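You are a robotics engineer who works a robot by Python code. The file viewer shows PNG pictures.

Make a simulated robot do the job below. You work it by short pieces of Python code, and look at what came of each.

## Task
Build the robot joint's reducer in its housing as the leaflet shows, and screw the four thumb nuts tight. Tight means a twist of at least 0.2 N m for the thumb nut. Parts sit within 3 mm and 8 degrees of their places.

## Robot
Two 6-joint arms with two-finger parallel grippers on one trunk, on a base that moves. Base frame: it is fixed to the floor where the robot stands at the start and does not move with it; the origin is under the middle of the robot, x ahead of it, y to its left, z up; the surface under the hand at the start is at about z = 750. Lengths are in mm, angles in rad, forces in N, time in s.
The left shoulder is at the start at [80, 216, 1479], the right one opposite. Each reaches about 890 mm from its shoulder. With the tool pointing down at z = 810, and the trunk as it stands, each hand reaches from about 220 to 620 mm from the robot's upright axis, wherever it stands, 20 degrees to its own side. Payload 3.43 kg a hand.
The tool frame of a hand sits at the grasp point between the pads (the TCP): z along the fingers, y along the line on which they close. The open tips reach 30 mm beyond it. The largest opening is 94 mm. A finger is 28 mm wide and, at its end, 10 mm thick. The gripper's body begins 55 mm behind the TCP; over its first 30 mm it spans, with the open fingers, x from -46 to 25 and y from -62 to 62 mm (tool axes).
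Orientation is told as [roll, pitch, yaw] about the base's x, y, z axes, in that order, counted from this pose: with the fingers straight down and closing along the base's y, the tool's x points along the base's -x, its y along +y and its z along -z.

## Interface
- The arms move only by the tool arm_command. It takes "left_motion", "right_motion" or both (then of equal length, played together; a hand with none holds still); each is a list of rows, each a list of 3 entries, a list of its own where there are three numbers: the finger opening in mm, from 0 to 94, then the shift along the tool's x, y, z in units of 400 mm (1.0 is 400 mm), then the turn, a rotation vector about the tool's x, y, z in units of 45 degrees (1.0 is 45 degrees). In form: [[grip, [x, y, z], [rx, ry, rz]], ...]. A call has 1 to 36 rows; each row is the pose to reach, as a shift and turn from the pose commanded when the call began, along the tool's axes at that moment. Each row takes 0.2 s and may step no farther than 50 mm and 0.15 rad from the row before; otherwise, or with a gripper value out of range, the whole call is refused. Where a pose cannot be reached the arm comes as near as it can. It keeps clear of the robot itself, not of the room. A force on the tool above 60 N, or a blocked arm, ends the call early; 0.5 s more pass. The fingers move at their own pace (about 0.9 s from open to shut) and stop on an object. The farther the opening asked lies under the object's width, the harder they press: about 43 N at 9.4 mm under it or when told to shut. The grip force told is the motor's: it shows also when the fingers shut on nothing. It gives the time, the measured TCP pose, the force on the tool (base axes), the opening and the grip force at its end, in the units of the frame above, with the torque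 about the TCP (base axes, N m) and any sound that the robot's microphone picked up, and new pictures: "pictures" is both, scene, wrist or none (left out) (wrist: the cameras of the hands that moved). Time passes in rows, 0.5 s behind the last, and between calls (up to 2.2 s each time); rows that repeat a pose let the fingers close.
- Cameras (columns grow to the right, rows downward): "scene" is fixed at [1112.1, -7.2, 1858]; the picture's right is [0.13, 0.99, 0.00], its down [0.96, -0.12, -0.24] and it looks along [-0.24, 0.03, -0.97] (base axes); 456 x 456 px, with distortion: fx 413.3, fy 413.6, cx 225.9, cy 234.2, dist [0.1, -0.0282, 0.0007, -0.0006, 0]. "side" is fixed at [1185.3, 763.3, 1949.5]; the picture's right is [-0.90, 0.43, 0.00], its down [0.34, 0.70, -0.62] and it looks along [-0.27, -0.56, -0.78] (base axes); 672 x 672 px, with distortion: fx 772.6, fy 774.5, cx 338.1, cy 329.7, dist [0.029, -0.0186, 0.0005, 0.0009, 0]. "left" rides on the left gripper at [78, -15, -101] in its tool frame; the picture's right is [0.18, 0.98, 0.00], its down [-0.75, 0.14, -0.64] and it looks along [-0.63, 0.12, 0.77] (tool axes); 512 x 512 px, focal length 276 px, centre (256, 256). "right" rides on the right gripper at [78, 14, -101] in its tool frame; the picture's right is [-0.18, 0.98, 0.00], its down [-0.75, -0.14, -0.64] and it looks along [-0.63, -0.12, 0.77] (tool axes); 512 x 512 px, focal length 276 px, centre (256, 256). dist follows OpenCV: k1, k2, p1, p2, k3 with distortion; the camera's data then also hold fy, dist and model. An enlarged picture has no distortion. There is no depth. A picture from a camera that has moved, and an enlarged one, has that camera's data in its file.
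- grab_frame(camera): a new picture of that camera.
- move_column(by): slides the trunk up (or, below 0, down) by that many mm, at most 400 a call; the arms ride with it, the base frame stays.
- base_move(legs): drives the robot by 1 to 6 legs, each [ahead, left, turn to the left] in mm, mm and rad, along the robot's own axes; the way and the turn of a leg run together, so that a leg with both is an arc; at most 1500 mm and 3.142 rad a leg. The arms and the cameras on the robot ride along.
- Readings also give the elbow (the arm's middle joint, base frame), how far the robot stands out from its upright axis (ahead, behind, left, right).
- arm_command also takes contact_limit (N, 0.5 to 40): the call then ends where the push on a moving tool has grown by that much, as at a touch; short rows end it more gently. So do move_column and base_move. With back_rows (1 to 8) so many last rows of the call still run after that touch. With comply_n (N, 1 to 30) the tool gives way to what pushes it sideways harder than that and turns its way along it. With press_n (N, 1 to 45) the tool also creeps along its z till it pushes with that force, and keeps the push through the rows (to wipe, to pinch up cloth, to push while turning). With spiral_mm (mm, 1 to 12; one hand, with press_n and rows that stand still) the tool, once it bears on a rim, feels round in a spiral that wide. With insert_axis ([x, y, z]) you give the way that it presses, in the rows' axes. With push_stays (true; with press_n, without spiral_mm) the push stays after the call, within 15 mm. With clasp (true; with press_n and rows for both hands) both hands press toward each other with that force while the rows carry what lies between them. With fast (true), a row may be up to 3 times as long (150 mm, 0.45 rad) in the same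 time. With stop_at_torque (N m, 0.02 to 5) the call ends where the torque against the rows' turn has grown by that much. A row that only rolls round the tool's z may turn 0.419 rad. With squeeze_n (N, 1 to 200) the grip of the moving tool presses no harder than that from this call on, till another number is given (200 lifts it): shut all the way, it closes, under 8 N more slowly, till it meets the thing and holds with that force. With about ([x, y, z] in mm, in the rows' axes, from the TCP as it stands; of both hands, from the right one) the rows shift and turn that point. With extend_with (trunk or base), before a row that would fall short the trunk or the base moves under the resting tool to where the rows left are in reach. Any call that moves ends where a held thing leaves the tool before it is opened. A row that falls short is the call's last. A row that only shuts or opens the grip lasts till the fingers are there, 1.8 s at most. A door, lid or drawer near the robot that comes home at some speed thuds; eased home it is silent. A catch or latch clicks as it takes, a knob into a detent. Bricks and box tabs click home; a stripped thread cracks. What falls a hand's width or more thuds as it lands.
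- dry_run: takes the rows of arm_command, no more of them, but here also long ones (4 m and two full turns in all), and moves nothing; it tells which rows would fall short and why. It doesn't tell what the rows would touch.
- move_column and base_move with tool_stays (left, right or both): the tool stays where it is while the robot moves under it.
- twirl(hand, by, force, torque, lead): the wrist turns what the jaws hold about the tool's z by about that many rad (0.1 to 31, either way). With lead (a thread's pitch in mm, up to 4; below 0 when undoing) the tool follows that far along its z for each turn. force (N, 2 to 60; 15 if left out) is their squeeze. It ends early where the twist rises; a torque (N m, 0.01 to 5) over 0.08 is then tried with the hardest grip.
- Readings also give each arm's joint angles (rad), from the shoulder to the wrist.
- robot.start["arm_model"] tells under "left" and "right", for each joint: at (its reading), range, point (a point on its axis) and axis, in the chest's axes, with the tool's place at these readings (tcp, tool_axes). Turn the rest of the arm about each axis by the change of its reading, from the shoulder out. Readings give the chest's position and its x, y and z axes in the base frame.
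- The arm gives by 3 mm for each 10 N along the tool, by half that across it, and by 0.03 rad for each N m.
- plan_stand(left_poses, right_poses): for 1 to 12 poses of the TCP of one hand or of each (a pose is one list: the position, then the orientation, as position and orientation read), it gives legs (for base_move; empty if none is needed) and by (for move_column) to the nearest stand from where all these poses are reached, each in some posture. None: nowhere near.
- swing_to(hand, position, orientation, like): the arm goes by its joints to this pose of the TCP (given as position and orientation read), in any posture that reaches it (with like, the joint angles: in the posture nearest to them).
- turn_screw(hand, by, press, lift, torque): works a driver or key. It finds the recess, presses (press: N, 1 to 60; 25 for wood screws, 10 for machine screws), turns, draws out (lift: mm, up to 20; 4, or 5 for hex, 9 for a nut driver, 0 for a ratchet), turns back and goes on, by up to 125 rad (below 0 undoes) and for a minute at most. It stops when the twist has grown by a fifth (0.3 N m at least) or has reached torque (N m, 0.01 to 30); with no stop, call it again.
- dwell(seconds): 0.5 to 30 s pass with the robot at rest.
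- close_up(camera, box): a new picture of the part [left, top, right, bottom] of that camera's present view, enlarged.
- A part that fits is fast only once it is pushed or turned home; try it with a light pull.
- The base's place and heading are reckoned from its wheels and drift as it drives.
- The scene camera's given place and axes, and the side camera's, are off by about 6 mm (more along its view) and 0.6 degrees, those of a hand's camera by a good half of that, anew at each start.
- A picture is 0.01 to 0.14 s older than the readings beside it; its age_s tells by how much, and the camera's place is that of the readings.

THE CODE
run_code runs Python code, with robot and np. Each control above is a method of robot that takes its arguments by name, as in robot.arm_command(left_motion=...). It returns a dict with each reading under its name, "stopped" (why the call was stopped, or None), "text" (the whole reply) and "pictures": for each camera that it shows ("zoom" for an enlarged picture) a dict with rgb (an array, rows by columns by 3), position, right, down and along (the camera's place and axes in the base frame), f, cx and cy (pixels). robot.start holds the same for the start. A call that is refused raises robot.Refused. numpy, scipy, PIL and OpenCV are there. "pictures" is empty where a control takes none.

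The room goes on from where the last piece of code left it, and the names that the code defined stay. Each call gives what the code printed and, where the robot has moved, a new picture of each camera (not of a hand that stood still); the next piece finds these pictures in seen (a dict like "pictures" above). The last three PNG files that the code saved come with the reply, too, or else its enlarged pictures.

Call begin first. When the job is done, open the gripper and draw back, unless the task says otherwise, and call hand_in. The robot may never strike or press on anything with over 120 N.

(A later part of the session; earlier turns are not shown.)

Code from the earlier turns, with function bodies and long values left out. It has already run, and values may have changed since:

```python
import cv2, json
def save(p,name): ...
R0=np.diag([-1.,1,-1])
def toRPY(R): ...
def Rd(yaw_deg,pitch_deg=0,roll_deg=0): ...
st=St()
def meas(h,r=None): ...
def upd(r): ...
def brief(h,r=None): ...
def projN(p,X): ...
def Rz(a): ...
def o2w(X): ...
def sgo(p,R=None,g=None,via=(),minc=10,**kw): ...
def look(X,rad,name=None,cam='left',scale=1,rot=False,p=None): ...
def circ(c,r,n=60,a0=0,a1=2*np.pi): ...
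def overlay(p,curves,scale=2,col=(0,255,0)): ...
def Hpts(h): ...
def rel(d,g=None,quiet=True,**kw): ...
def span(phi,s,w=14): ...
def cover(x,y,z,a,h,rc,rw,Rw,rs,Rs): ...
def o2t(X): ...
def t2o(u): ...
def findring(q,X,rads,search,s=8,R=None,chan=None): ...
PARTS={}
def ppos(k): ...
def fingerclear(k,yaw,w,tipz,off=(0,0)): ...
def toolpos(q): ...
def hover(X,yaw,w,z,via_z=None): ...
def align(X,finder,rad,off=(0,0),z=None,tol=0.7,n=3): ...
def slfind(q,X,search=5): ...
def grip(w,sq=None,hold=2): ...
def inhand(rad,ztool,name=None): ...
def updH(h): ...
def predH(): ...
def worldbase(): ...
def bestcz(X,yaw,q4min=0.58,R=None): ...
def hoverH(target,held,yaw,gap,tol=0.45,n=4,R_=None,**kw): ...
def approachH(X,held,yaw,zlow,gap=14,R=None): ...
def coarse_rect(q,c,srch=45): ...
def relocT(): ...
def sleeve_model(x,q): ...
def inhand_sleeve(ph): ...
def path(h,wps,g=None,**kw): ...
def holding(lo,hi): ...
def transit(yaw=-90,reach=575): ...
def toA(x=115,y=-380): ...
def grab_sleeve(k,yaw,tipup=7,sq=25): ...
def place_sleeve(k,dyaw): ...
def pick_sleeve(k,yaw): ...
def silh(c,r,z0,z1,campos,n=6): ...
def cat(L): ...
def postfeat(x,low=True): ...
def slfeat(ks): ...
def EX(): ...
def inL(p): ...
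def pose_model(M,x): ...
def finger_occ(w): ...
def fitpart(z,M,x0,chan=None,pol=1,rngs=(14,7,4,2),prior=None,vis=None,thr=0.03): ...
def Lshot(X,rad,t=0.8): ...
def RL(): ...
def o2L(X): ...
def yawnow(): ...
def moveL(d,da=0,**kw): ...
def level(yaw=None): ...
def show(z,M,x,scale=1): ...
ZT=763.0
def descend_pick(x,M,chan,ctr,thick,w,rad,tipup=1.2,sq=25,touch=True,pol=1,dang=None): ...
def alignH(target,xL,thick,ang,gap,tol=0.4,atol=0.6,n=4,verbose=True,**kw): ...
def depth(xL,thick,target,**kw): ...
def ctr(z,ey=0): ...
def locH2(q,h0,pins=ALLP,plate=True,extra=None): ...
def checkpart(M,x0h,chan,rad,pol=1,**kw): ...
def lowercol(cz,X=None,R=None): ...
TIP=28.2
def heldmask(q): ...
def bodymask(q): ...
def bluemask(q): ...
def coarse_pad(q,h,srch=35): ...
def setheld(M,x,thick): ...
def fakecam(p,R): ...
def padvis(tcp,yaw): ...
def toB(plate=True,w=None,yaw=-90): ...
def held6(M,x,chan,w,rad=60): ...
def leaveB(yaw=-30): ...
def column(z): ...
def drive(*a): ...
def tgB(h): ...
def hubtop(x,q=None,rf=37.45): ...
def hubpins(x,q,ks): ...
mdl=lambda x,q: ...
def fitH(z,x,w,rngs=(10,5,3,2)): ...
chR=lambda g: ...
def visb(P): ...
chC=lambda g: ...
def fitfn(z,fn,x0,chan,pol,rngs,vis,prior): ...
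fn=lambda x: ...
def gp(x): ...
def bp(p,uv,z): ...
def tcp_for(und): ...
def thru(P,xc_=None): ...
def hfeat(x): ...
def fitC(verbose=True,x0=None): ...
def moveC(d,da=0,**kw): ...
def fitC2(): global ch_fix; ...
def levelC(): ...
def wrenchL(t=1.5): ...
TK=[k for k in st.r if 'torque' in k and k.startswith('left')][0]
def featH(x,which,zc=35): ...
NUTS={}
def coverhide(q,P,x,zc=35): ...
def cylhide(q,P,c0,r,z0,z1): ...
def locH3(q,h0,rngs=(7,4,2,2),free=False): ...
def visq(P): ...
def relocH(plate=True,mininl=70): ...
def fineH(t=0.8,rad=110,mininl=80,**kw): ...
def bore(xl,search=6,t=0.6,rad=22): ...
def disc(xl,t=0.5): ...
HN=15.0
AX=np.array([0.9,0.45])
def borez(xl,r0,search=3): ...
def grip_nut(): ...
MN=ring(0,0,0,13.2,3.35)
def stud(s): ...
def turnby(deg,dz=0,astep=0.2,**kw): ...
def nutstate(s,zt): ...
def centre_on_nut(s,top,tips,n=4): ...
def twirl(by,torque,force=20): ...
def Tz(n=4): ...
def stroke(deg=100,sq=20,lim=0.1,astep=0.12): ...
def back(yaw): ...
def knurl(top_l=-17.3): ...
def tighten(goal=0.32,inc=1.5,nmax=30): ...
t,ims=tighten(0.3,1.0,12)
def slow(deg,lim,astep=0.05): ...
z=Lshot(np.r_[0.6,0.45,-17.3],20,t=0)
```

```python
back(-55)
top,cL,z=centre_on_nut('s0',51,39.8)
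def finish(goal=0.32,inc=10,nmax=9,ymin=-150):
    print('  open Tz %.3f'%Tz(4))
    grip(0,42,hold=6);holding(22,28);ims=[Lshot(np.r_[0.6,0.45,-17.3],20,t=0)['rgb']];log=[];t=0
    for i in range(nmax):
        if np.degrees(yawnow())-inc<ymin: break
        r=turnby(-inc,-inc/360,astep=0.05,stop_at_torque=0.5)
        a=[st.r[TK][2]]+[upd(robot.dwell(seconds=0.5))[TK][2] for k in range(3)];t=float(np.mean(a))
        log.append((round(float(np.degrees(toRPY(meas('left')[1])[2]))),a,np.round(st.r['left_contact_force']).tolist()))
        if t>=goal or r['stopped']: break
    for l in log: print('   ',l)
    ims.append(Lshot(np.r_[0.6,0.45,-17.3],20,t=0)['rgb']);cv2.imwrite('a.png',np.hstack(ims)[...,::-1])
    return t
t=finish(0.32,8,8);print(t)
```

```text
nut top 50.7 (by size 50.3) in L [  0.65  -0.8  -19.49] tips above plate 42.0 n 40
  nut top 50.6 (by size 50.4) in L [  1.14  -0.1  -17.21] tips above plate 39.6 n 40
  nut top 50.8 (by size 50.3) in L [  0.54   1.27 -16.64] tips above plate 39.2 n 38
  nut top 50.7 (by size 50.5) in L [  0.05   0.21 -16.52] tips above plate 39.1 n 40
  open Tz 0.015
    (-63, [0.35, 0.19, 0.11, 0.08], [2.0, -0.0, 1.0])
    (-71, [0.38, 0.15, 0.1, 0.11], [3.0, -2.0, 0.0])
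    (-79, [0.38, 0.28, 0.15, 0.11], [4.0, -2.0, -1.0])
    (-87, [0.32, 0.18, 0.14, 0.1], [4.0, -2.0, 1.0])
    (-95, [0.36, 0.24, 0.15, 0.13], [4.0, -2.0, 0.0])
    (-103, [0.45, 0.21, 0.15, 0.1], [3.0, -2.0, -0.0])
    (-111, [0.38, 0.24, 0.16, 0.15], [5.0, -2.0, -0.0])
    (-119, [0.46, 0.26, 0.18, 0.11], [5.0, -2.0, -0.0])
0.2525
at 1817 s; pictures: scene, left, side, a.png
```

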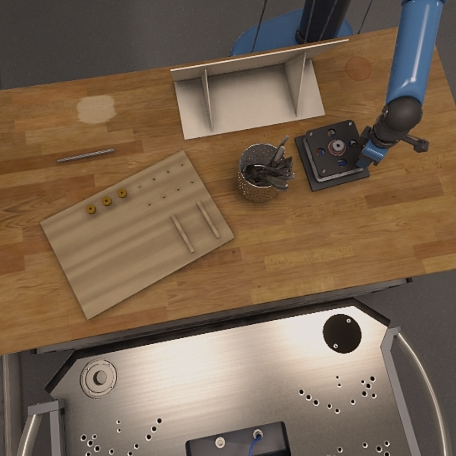

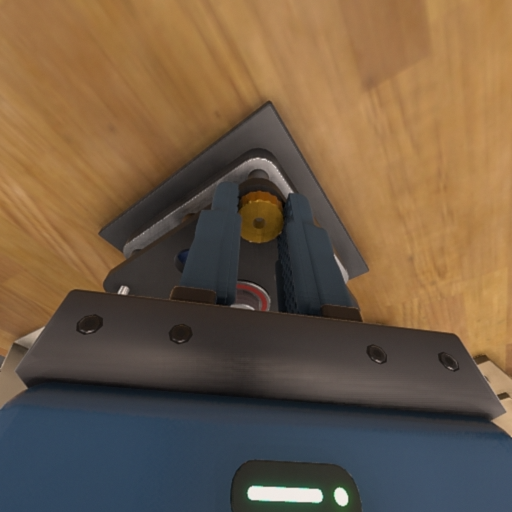

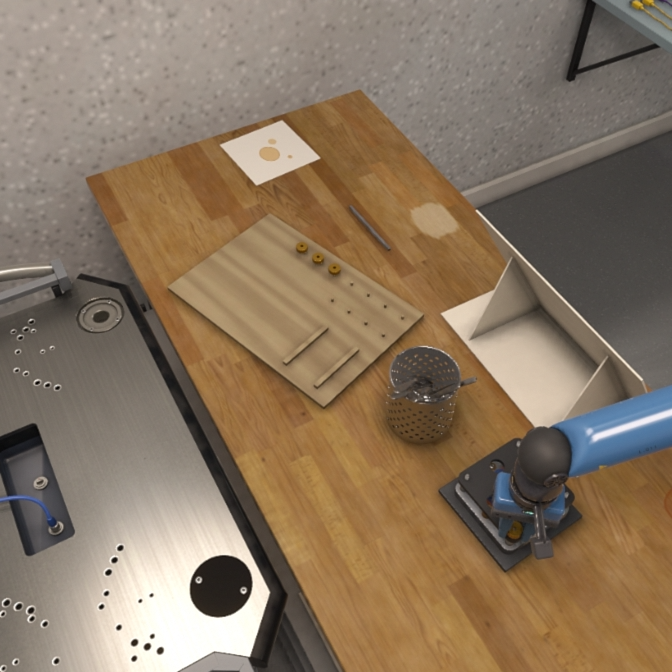

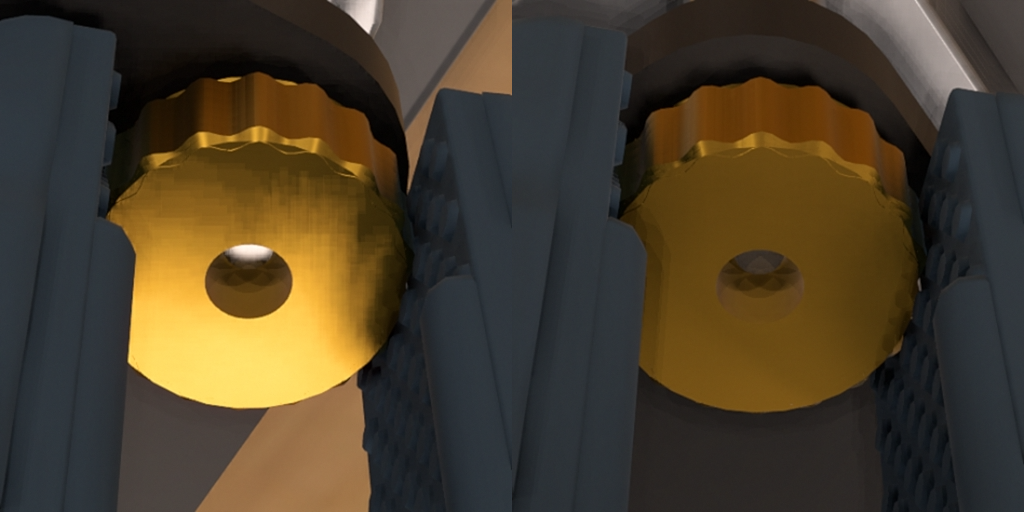

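```python
def leave_nut():
    grip(40,hold=4);p,R=st.cmd['left']
    path('left',[(p,Rd(-70))],quiet=True,astep=0.25)
    sgo([p[0],p[1],890],quiet=True,step=10)
    leaveB(-45)
def fetch_nut(k):
    toA(105,-340)
    X=ppos(k);X[2]=ZT+HN;yaw=np.degrees(st.TR[2])-90
    X[:2]+=Rz(st.TR[2])[:2,:2]@np.array([-4.5,5.0])
    column(bestcz([X[0],X[1],790],yaw))
    hover(X,yaw,40,ZT+TIP+HN+16)
    xl,rb,n_,z=bore(o2L(X),9,rad=26);print(k,xl,rb,n_)
    c2,s2=findring(z,xl,[(12.4,0)],3)
    if n_<25 or np.linalg.norm(c2[:2]-xl[:2])>2 or abs(rb-3.36)>0.15: save(overlay(z,[circ(xl,3.35,20)[0],circ(xl,12.4)[0]],1),'a.png');raise RuntimeError('nut not found')
    moveL(np.r_[xl[:2]-AX,0],hold=1)
    r=moveL([0,0,xl[2]+TIP-HN+4.5],step=3,contact_limit=4)
    if r['stopped']: raise RuntimeError('touched')
    xn,rb0,z=grip_nut();PARTS[k]['gone']=True
    save(overlay(z,[circ(xn,3.35,20)[0],circ(xn,12.5)[0]],1),'a.png')
    xn=np.r_[xn,0];setheld(MN,xn,HN);return xn,rb0
NUTS['s0']=51
leave_nut()
AX=np.array([0.9,0.45])
xn,rb0=fetch_nut('n1')
```

```text
base [ 133.5 -328.4] -36.44 None t 1833.4
tray (array([810.7 , -84.46,   0.54]), 69, 81, 0.12230513406992843) moved [ 2.2 16.4]
world base [ 103.29 -343.69  -44.9 ]
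n1 [  0.92   1.78 -44.49] 3.402205498035033 40
left t=1842 p=[ 758.6 -215.4  792.4] rpy=[ -0.11   0.17 -59.24] F=[-0.3  0.6  1.5] T=[ 0.   -0.02 -0.01] w=40.0 g=0.0 stop=stopped in row 8 (left hand): the force on the tool changed by as much as was asked; the commanded pose now lies on the row's line, as far along as the tool got err=0.0
 touch [ -0.46  -0.86 -13.2 ] 3.37 40 [-0.4, 1.1, 3.6]
 up [  1.89   1.49 -15.11] 40
 up [  0.96  -0.07 -17.45] 40
  left t=1848 p=[ 759.4 -215.   796.2] rpy=[  0.06   0.06 -59.13] F=[ 0.7 -0.5  0.1] T=[-0.02  0.04 -0.03] w=24.3 g=43.3 stop=None
 in hand [  0.82   0.51 -17.16] 40 left t=1850 p=[ 756.3 -215.8  808.5] rpy=[  0.06   0.06 -59.13] F=[ 0.1  0.  -0.4] T=[0.02 0.02 0.02] w=24.3 g=43.2 stop=None
at 1850 s; pictures: scene, right, left, side, a.png
```

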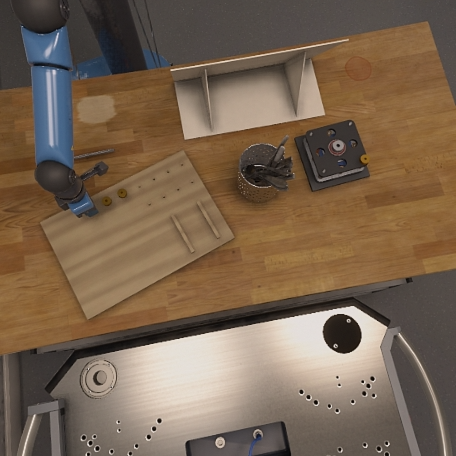

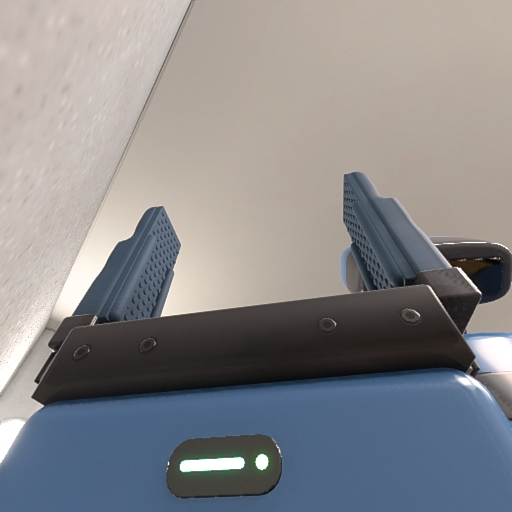

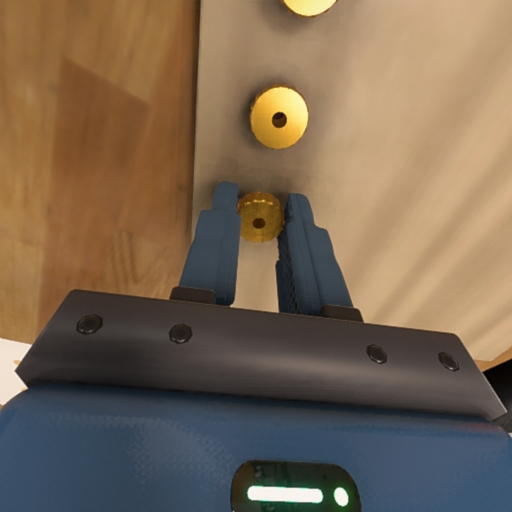

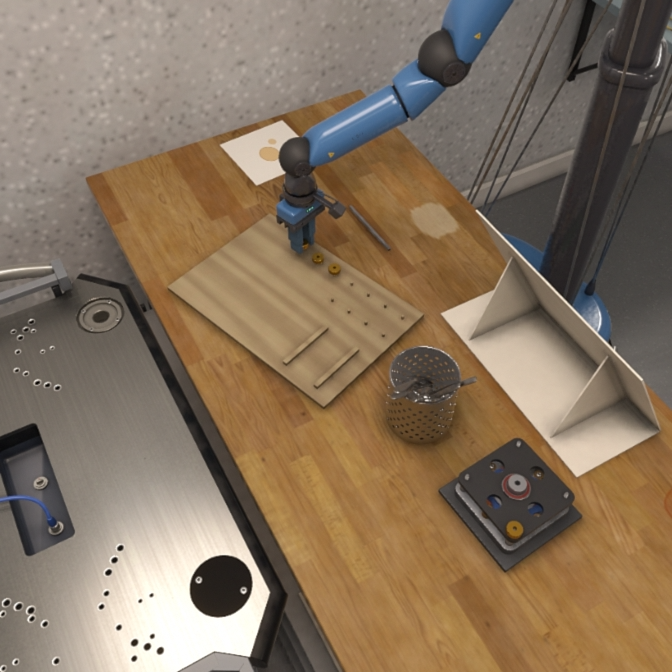

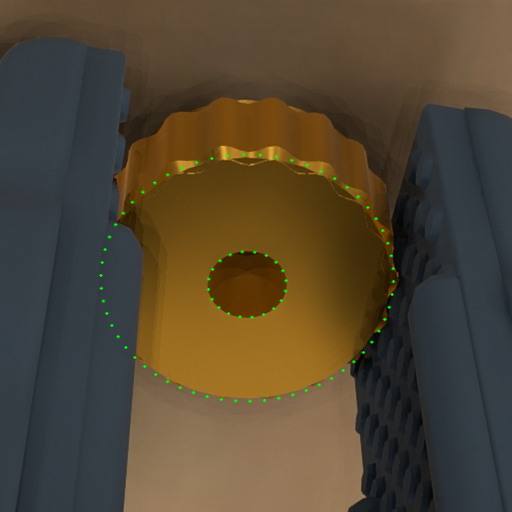

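```python
def seat_nut(s,xn,yaw=-70):
    held=R0@np.r_[xn[:2],xn[2]-HN]
    approachH(stud(s)(st.H),held,yaw,845,gap=17);holding(22,27)
    e,da,q=alignH(stud(s),xn,HN,None,10,tol=0.8,n=3,mininl=60);holding(22,27)
    e,da,q=alignH(stud(s),xn,HN,None,2.5,tol=0.45,n=6,mininl=60)
    h=q['h'];save(overlay(q,[featH(h,w)[0] for w in ('pad','red','boss','win','edge')]+[circ(Hpts(h)['s%d'%i]+[0,0,h[3]],2.0,12)[0] for i in range(4)],1.5),'a.png')
    r=rel([e[0]*.6,e[1]*.6,e[2]-12],step=0.6,contact_limit=4);print(brief('left'))
    d,q=depth(xn,HN,stud(s),mininl=60);holding(22,27)
    return d
xn[0]-=0.4
q,h=toB(w=(22,27),yaw=-75)
d=seat_nut('s2',xn)
```

```text
base [-72.9 306. ] -34.72 None t 1859.0
H [585.57 438.74   0.29  -1.7 ] 16.9 {'inl': 269, 'n': 285, 'rms': 0.26, 'pins': 1} ring 0.87 moved [ -2.5 -11.9]
base [-83.7 436.8] -35.58 None t 1862.1
H [586.32 434.91   0.3   -0.19] 16.92 {'inl': 290, 'n': 328, 'rms': 0.36, 'pins': 2} ring 0.67 moved [ 0.7 -3.8]
world base [  5.97 466.29 -44.54]
  e [ 1.66  1.12 -7.6 ] da 0.00 tilt [-0.06 -0.17] {'inl': 193, 'n': 236, 'rms': 0.35, 'pins': 1}
  e [-0.24  0.13  0.19] da 0.00 tilt [-0.08 -0.22] {'inl': 197, 'n': 238, 'rms': 0.37, 'pins': 1}
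  e [-0.02  0.03 -7.32] da 0.00 tilt [-0.09 -0.21] {'inl': 194, 'n': 238, 'rms': 0.36, 'pins': 1}
  e [-0.53  0.44  0.97] da 0.00 tilt [ 0.04 -0.2 ] {'inl': 191, 'n': 231, 'rms': 0.39, 'pins': 1}
  e [ 0.34 -0.44 -0.74] da 0.00 tilt [-0.02 -0.13] {'inl': 191, 'n': 232, 'rms': 0.39, 'pins': 1}
  e [ 0.31 -0.44 -0.64] da 0.00 tilt [-0.02 -0.12] {'inl': 192, 'n': 231, 'rms': 0.39, 'pins': 1}
  e [-0.86 -0.47  0.73] da 0.00 tilt [-0.12 -0.22] {'inl': 183, 'n': 229, 'rms': 0.37, 'pins': 1}
  e [ 0.02 -0.37  0.24] da 0.00 tilt [-0.05 -0.22] {'inl': 184, 'n': 231, 'rms': 0.37, 'pins': 1}
left t=1880 p=[548.6 366.7 853.2] rpy=[ -0.06  -0.11 -69.84] F=[-1.4  0.8  2.1] T=[0.02 0.06 0.02] w=24.3 g=42.8 stop=stopped in row 14 (left hand): the force on the tool changed by as much as was asked; the commanded pose now lies on the row's line, as far along as the tool got err=0.0
left t=1880 p=[548.6 366.7 853.2] rpy=[ -0.06  -0.11 -69.84] F=[-1.4  0.8  2.1] T=[0.02 0.06 0.02] w=24.3 g=42.8 stop=stopped in row 14 (left hand): the force on the tool changed by as much as was asked; the commanded pose now lies on the row's line, as far along as the tool got
  underside above plate 39.9 xy off [-0.12  0.41] F [-0.5, 2.8, 1.4]
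at 1881 s; pictures: scene, right, left, side, a.png
```

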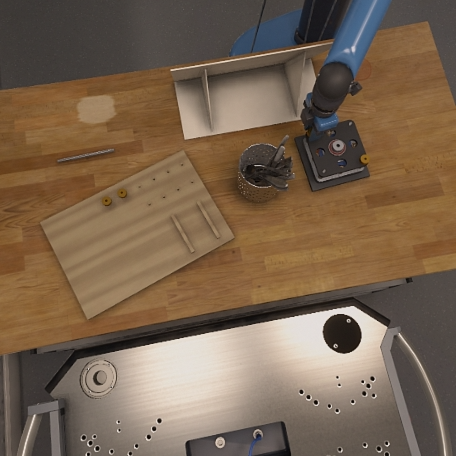

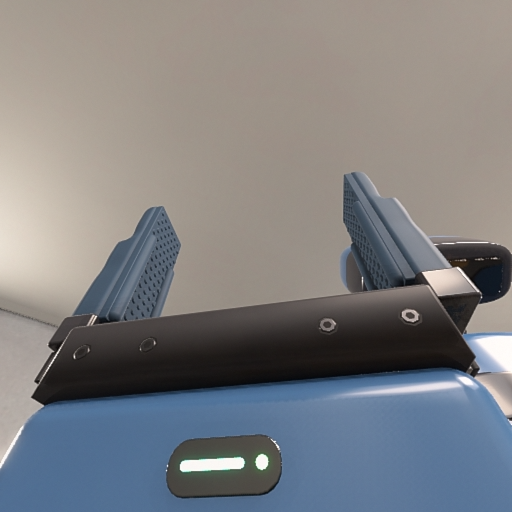

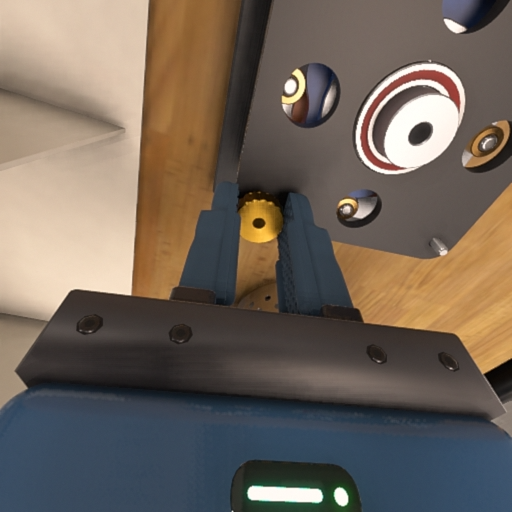

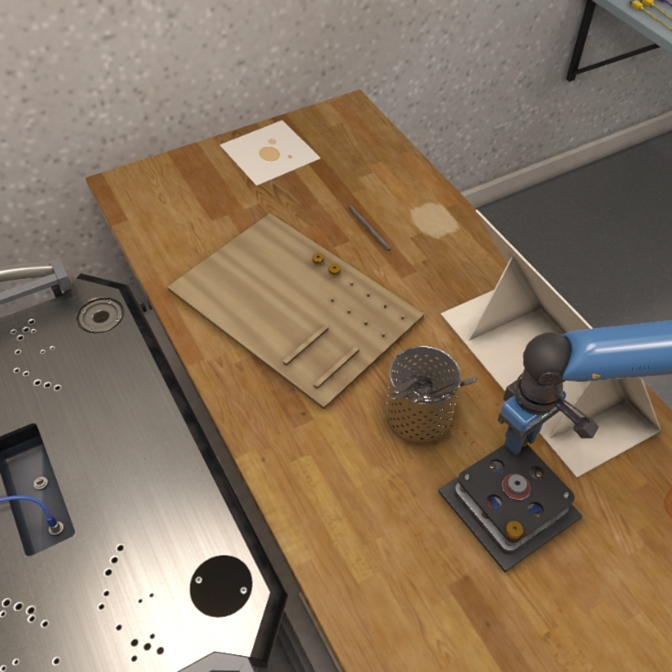

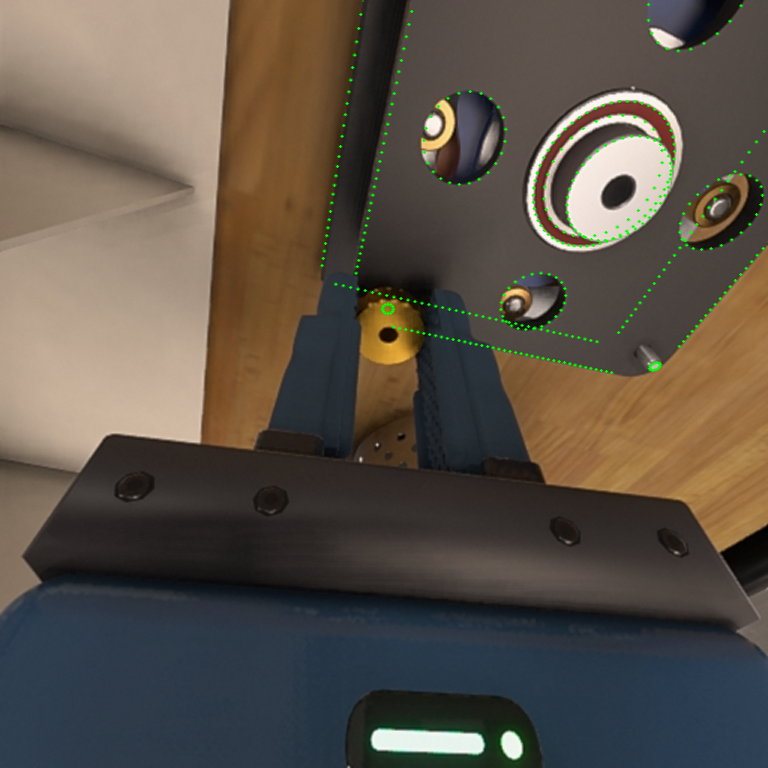

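```python
YS,YE=-25,-115
def start_nut(s):
    rel([0,0,-1.2],step=0.5,hold=1)
    r=turnby(YE-np.degrees(yawnow()),-0.15,astep=0.12,stop_at_torque=0.2,hold=1);print(' ',brief('left'))
    if r['stopped']: raise RuntimeError('twist at the start')
    st.heldP=None;NUTS[s]=54.5
    rel([0,0,1.2],hold=0)
    back(YS);top,cL,z=centre_on_nut(s,54.5,43.0)
    grip(0,20,hold=6);holding(22,28);rel([0,0,-1.3],step=0.7)
    r=turnby(YE-YS,-0.25,astep=0.12,stop_at_torque=0.2,hold=1);print(' ',brief('left'))
    if r['stopped']: raise RuntimeError('twist at the start')
    back(YS);rel([0,0,1.3]);return top
def run_down(s,top,n=8):
    for i in range(n):
        if i%4==0: top,cL,z=centre_on_nut(s,top,max(top-11.3,39.8),n=3)
        r,d=stroke(YS-YE,20,0.16,0.14)
        if r['stopped']: return True,top
        back(YS);top-=0.25
    return False,top
top=start_nut('s2')
done,top=run_down('s2',top,5)
print(done);top,cL,z=nutstate('s2',top);save(z,'a.png')
```

```text
left t=1883 p=[548.9 366.7 853.1] rpy=[  -0.17    0.   -114.88] F=[-1.1  1.4  2.9] T=[0.   0.03 0.05] w=24.3 g=42.9 stop=None
  nut top 55.1 (by size 53.9) in L [ -1.07   0.24 -16.08] tips above plate 43.0 n 40
  nut top 55.2 (by size 53.8) in L [  0.09  -0.26 -16.24] tips above plate 43.3 n 40
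  nut top 55.3 (by size 53.9) in L [  0.17   1.05 -15.59] tips above plate 42.6 n 40
  nut top 55.1 (by size 53.8) in L [  0.62   0.17 -16.4 ] tips above plate 43.3 n 40
  left t=1898 p=[549.  367.6 853.5] rpy=[   0.4     0.29 -115.11] F=[5.3 2.8 0.6] T=[ 0.17 -0.02  0.04] w=24.7 g=21.1 stop=None
  nut top 54.9 (by size 53.5) in L [  1.27  -0.55 -16.26] tips above plate 42.9 n 40
  nut top 55.1 (by size 53.8) in L [  1.1    1.65 -16.78] tips above plate 43.7 n 40
  nut top 54.8 (by size 53.6) in L [  0.56  -0.45 -17.09] tips above plate 43.7 n 40
  stroke 90 deg Tz 0.03 -> 0.06 F [2.1, 2.1, 0.4] w 24.9 None
  stroke 90 deg Tz 0.0 -> 0.02 F [0.1, 0.4, -0.3] w 24.7 None
  stroke 90 deg Tz -0.01 -> 0.03 F [1.9, 2.5, 1.4] w 24.3 None
  stroke 90 deg Tz 0.0 -> 0.01 F [0.5, 0.9, 4.7] w 24.6 None
  nut top 54.1 (by size 52.8) in L [ -0.04   0.79 -16.06] tips above plate 41.9 n 40
  nut top 54.0 (by size 52.7) in L [  0.2   -0.03 -16.65] tips above plate 42.5 n 40
  stroke 90 deg Tz -0.02 -> -0.04 F [-0.7, 0.1, -3.2] w 24.5 None
False
  nut top 53.8 (by size 52.1) in L [  0.17  -0.38 -18.29] tips above plate 43.9 n 40
at 1954 s; pictures: scene, left, side, a.png
```

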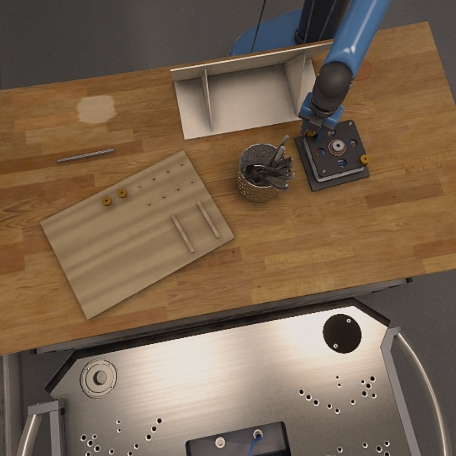

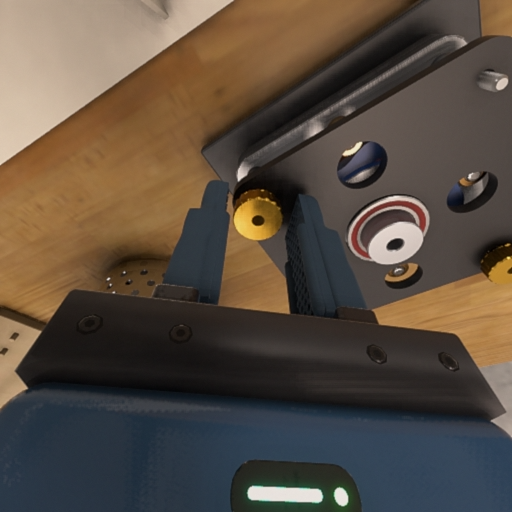

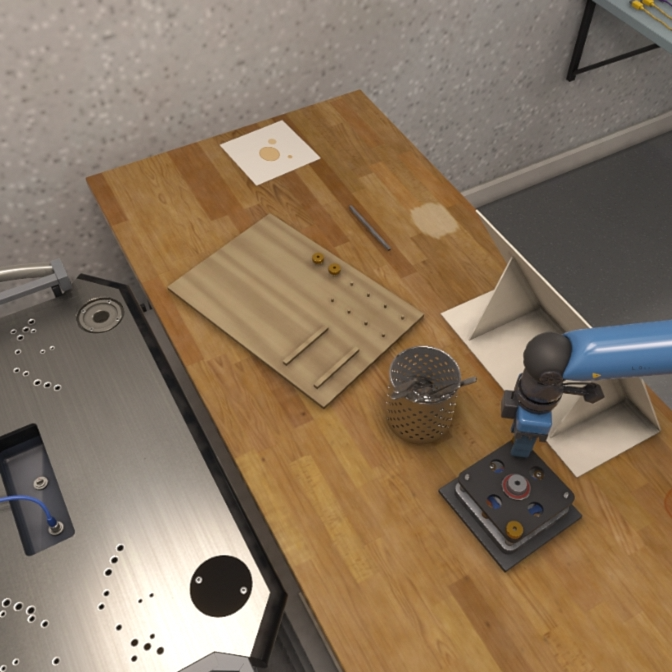

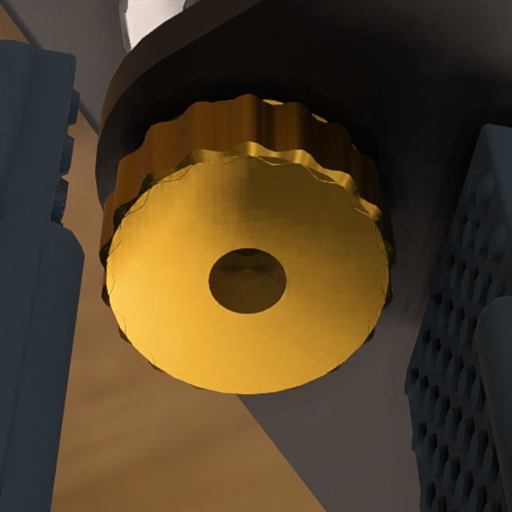

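```python
done,top=run_down('s2',top,16);print(done,top,brief('left'))
```

```text
nut top 53.8 (by size 52.1) in L [  0.19  -0.42 -18.22] tips above plate 43.8 n 40
  nut top 53.4 (by size 52.0) in L [  1.46   0.29 -16.26] tips above plate 41.5 n 40
  nut top 53.5 (by size 52.2) in L [  1.34   0.24 -16.9 ] tips above plate 42.2 n 40
  stroke 90 deg Tz -0.04 -> 0.03 F [2.8, 2.8, 0.3] w 24.7 None
  stroke 90 deg Tz -0.01 -> 0.01 F [2.8, 3.0, 0.4] w 24.5 None
  stroke 90 deg Tz 0.0 -> 0.03 F [2.9, 2.7, 1.4] w 24.7 None
left t=1988 p=[551.  367.1 851.2] rpy=[  -0.06    0.23 -114.99] F=[0.  4.5 1.6] T=[ 0.12 -0.12  0.03] w=24.7 g=20.2 stop=None err=4.0
  stroke 90 deg Tz 0.01 -> 0.03 F [0.0, 4.5, 1.6] w 24.7 None
left t=1991 p=[551.3 367.1 850.9] rpy=[  -0.06    0.23 -114.99] F=[ 0.  -0.8  0.2] T=[-0.01  0.02  0.  ] w=33.8 g=0.0 stop=None err=4.4
  nut top 52.5 (by size 51.2) in L [  0.26   0.08 -16.83] tips above plate 41.2 n 40
  stroke 90 deg Tz -0.03 -> 0.04 F [1.5, 3.4, 1.2] w 24.6 None
  stroke 90 deg Tz 0.01 -> 0.0 F [5.4, 2.6, 0.9] w 24.6 None
  stroke 91 deg Tz 0.0 -> 0.03 F [4.6, 3.3, 0.5] w 24.8 None
  stroke 90 deg Tz 0.03 -> 0.03 F [3.2, 1.6, 2.7] w 24.9 None
  nut top 51.6 (by size 50.4) in L [  0.71   1.07 -16.57] tips above plate 39.9 n 36
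  stroke 90 deg Tz -0.01 -> 0.08 F [2.7, 1.9, 0.2] w 24.7 None
left t=2041 p=[549.  367.5 851.2] rpy=[  0.29   0.4  -95.4 ] F=[2.7 1.2 0.7] T=[ 0.06 -0.04 -0.09] w=23.9 g=18.7 stop=stopped in row 10 (left hand): the torque grew by the amount asked; the commanded pose is now the measured one err=0.0
  stroke 70 deg Tz 0.0 -> -0.09 F [2.7, 1.2, 0.7] w 23.9 stopped in row 10 (left hand): the torque grew by the amount asked; th
True 51.31699608836407 left t=2041 p=[549.  367.5 851.2] rpy=[  0.29   0.4  -95.4 ] F=[2.7 1.2 0.7] T=[ 0.06 -0.04 -0.09] w=23.9 g=18.7 stop=stopped in row 10 (left hand): the torque grew by the amount asked; the commanded pose is now the measured one
at 2041 s; pictures: scene, left, side, 2572_zoom.png, 2591_zoom.png, 2593_zoom.png
```

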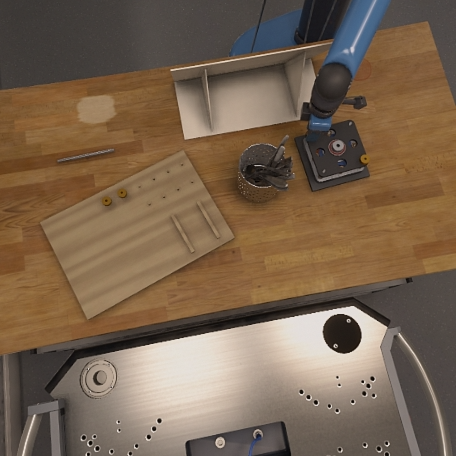

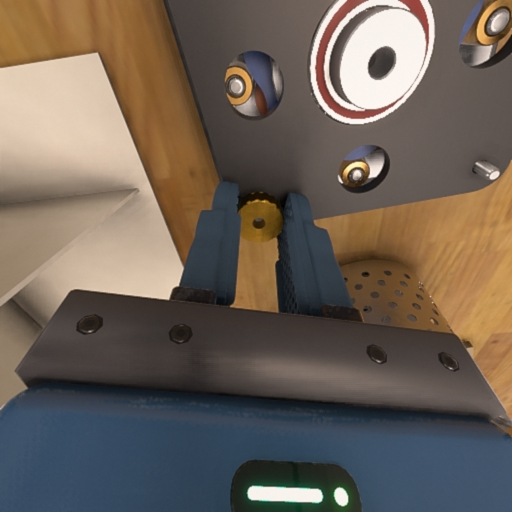

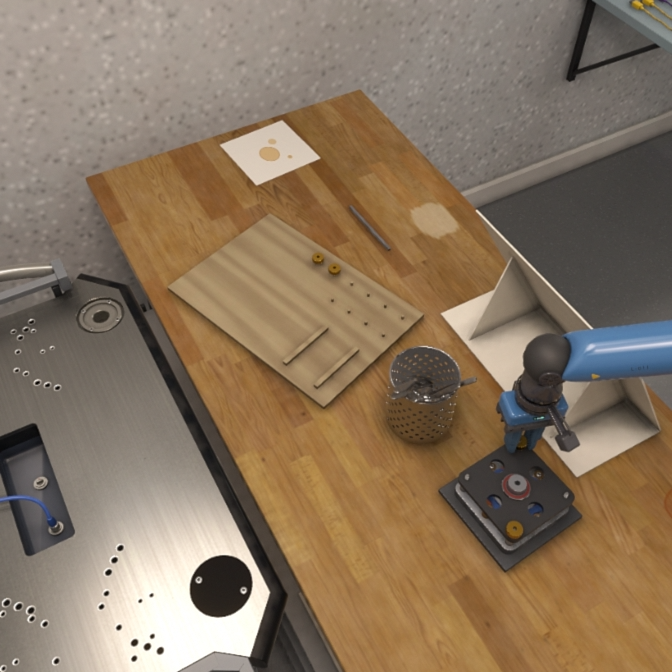

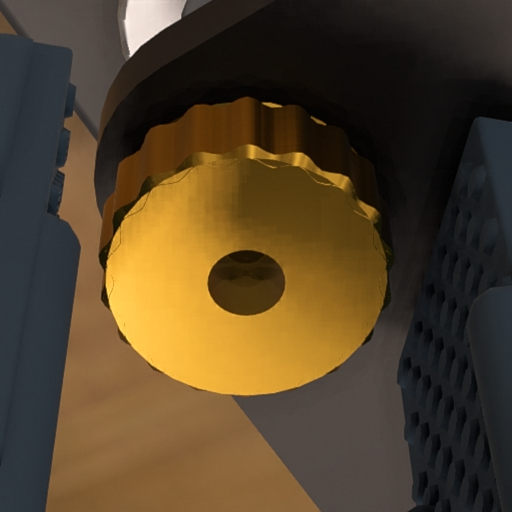

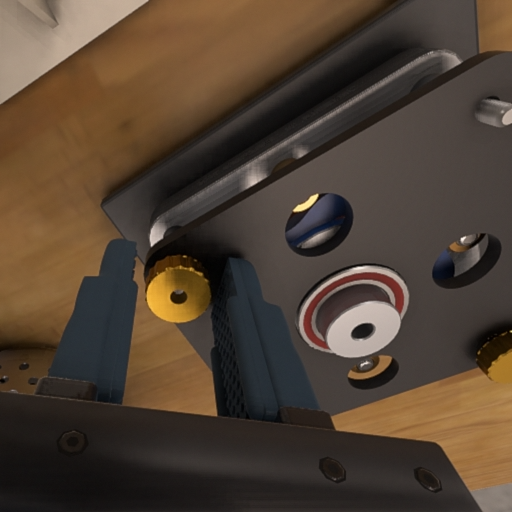

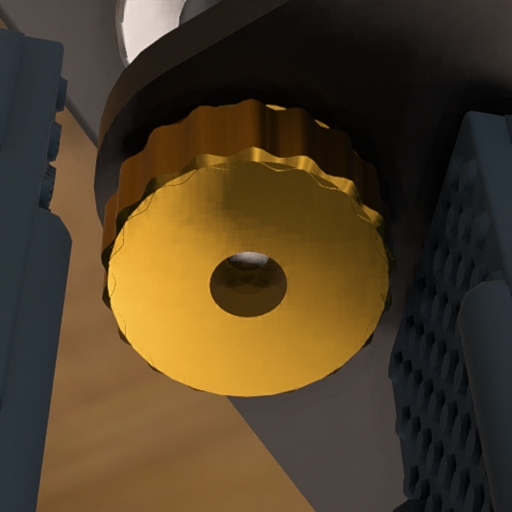

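```python
def finish(s,goal=0.36,inc=10):
    log=[]
    for rep in range(3):
        back(YS);top,cL,z=centre_on_nut(s,51,39.8,n=3)
        grip(0,42,hold=6);holding(22,28);ims=[Lshot(np.r_[0.6,0.45,-17.3],20,t=0)['rgb']];ok=False
        while np.degrees(yawnow())-inc>=YE-1:
            r=turnby(-inc,-inc/360,astep=0.05,stop_at_torque=0.6);log.append(st.r[TK][2])
            if r['stopped'] or (len(log)>1 and np.mean(log[-2:])>=goal and min(log[-2:])>0.3): ok=True;break
        ims.append(Lshot(np.r_[0.6,0.45,-17.3],20,t=0)['rgb']);cv2.imwrite('a.png',np.hstack(ims)[...,::-1])
        print('  twist',log,brief('left'))
        if ok: break
    NUTS[s]=51;return ok,log
ok,log2=finish('s2');print(ok)
```

```text
nut top 51.3 (by size 50.1) in L [  0.95   0.07 -16.4 ] tips above plate 39.5 n 40
  twist [0.14, 0.18, 0.19, 0.25, 0.27, 0.25, 0.33, 0.34, 0.45] left t=2057 p=[549.5 367.2 850.3] rpy=[  -0.06    0.   -113.85] F=[1.7 0.3 0.4] T=[-0.03 -0.07  0.45] w=23.9 g=43.5 stop=None
True
at 2057 s; pictures: scene, left, side, a.png
```

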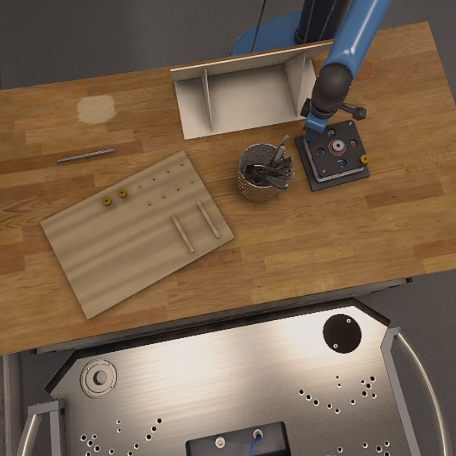

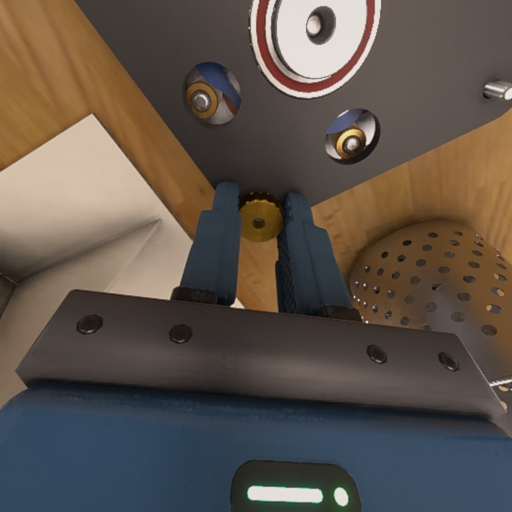

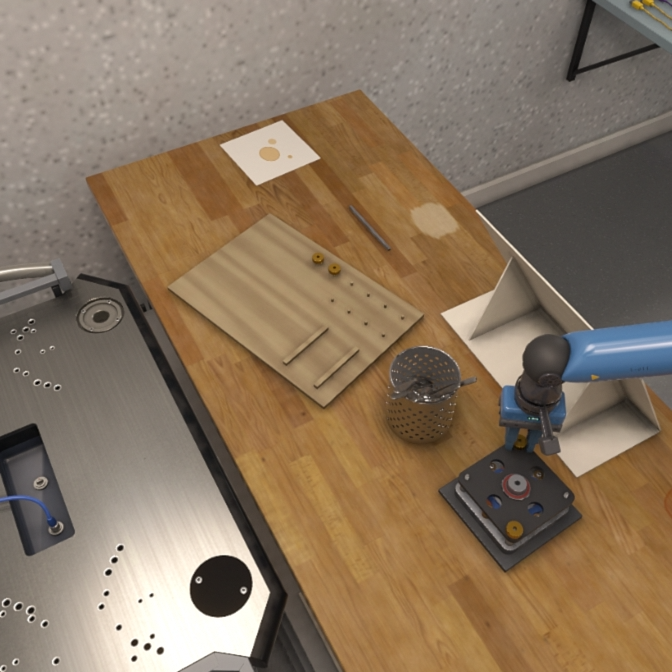

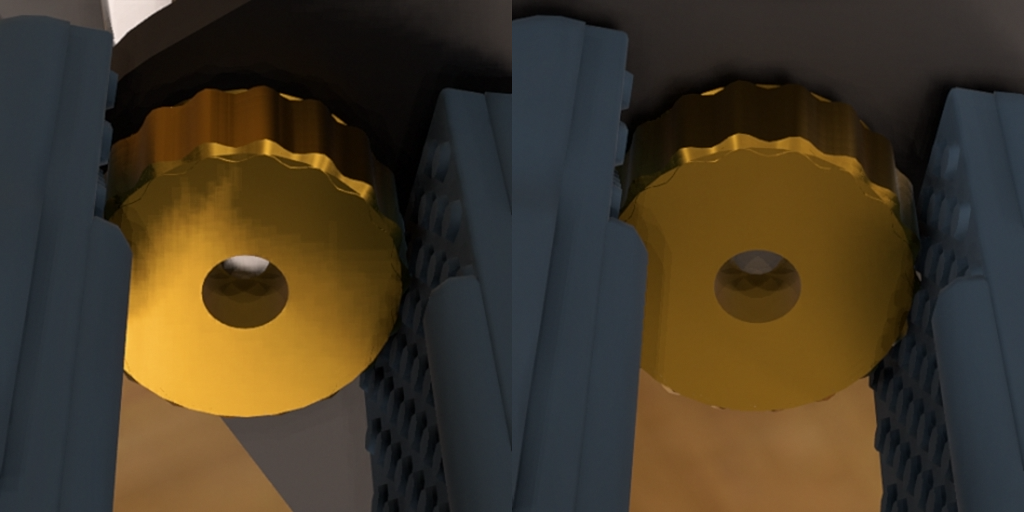

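```python
leave_nut()
xn,rb0=fetch_nut('n2')
```

```text
base [ 142.9 -319.4] -35.58 None t 2072.5
tray (array([814.04, -79.95,   0.55]), 69, 79, 0.09614270551028153) moved [ 0.4 18.3]
world base [ 108.51 -333.21  -44.6 ]
n2 [  3.06   0.4  -45.7 ] 3.369532228980866 40
left t=2081 p=[ 736.6 -171.2  791.4] rpy=[  0.06  -0.06 -58.5 ] F=[-0.4  0.1  0.9] T=[-0.03  0.01  0.  ] w=39.8 g=0.1 stop=stopped in row 6 (left hand): the force on the tool changed by as much as was asked; the commanded pose now lies on the row's line, as far along as the tool got err=0.0
 touch [ -0.12   3.92 -13.2 ] 3.367 40 [0.5, 0.3, 2.8]
 up [  1.65   0.7  -16.1 ] 40
 up [  1.14  -0.04 -16.92] 40
  left t=2087 p=[ 738.1 -169.3  796.6] rpy=[  0.06  -0.06 -58.5 ] F=[0.7 0.1 1.4] T=[ 0.01  0.   -0.03] w=24.3 g=42.5 stop=None
 in hand [  3.91   0.75 -27.44] 7 left t=2089 p=[ 737.6 -168.5  808. ] rpy=[  0.06  -0.06 -58.5 ] F=[-0.4  0.4 -0.2] T=[-0.01 -0.01 -0.01] w=24.1 g=42.7 stop=None
at 2089 s; pictures: scene, right, left, side, a.png
```

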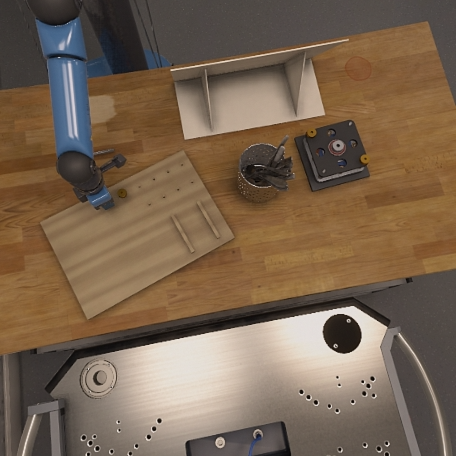

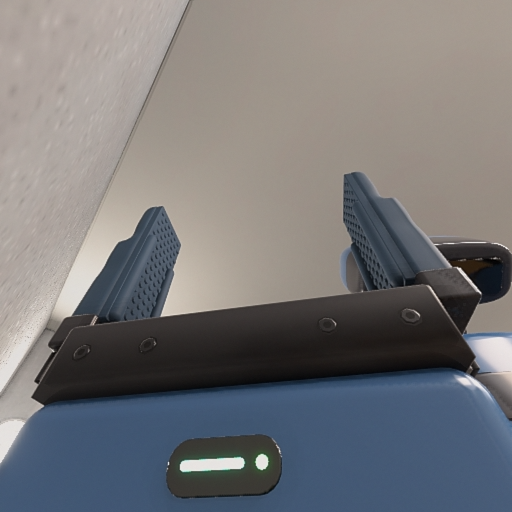

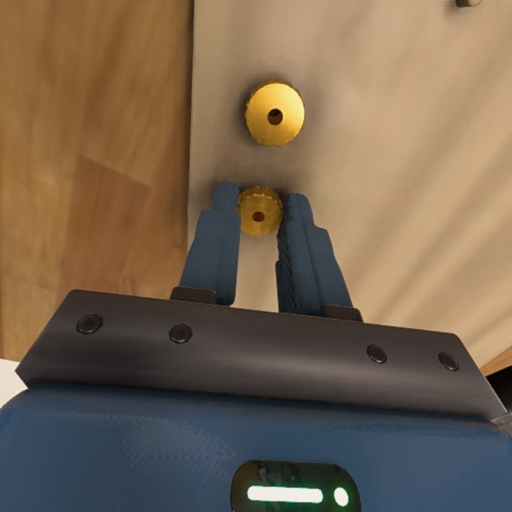

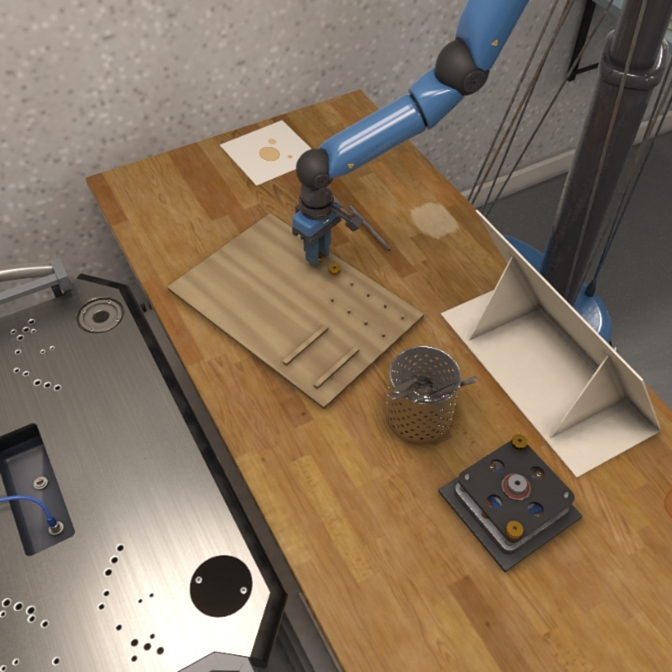

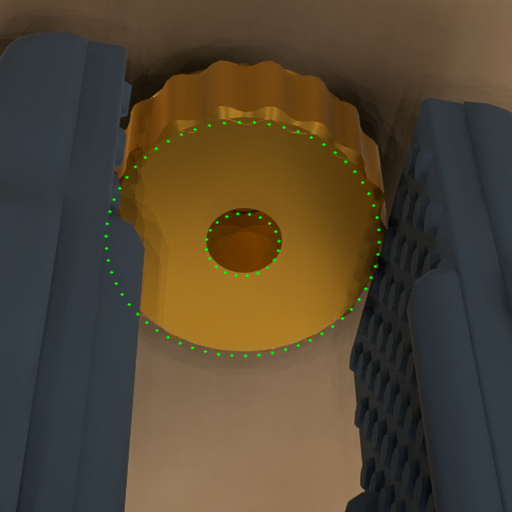

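```python
for i in range(3):
    c,rb,n_,z=borez(np.array([1.0,0.45,-22.]),rb0,6);print(c,rb,n_,brief('left'))
    upd(robot.dwell(seconds=2))
save(overlay(z,[circ(c,3.35,20)[0],circ(c,12.5)[0]],1),'a.png')
zz=look(o2w(meas('left')[0]-[0,0,25]),35,cam='side',name='b.png')
```

```text
[  1.5    0.42 -24.31] 3.303935039708089 40 left t=2090 p=[ 737.5 -168.5  808. ] rpy=[  0.06  -0.06 -58.5 ] F=[0.2 0.3 0.7] T=[-0.01  0.03  0.  ] w=24.1 g=42.8 stop=None
[  1.49   0.42 -24.29] 3.3046845595928716 40 left t=2092 p=[ 737.5 -168.5  807.9] rpy=[  0.06  -0.06 -58.5 ] F=[ 0.  -0.2  0.5] T=[-0.04  0.02 -0.01] w=24.1 g=42.5 stop=None
[  1.49   0.41 -24.29] 3.3046987041215057 40 left t=2095 p=[ 737.5 -168.5  808. ] rpy=[  0.06  -0.06 -58.5 ] F=[0.4 0.4 0.5] T=[-0.02  0.03  0.03] w=24.1 g=42.7 stop=None
at 2097 s; pictures: scene, side, a.png, b.png
```

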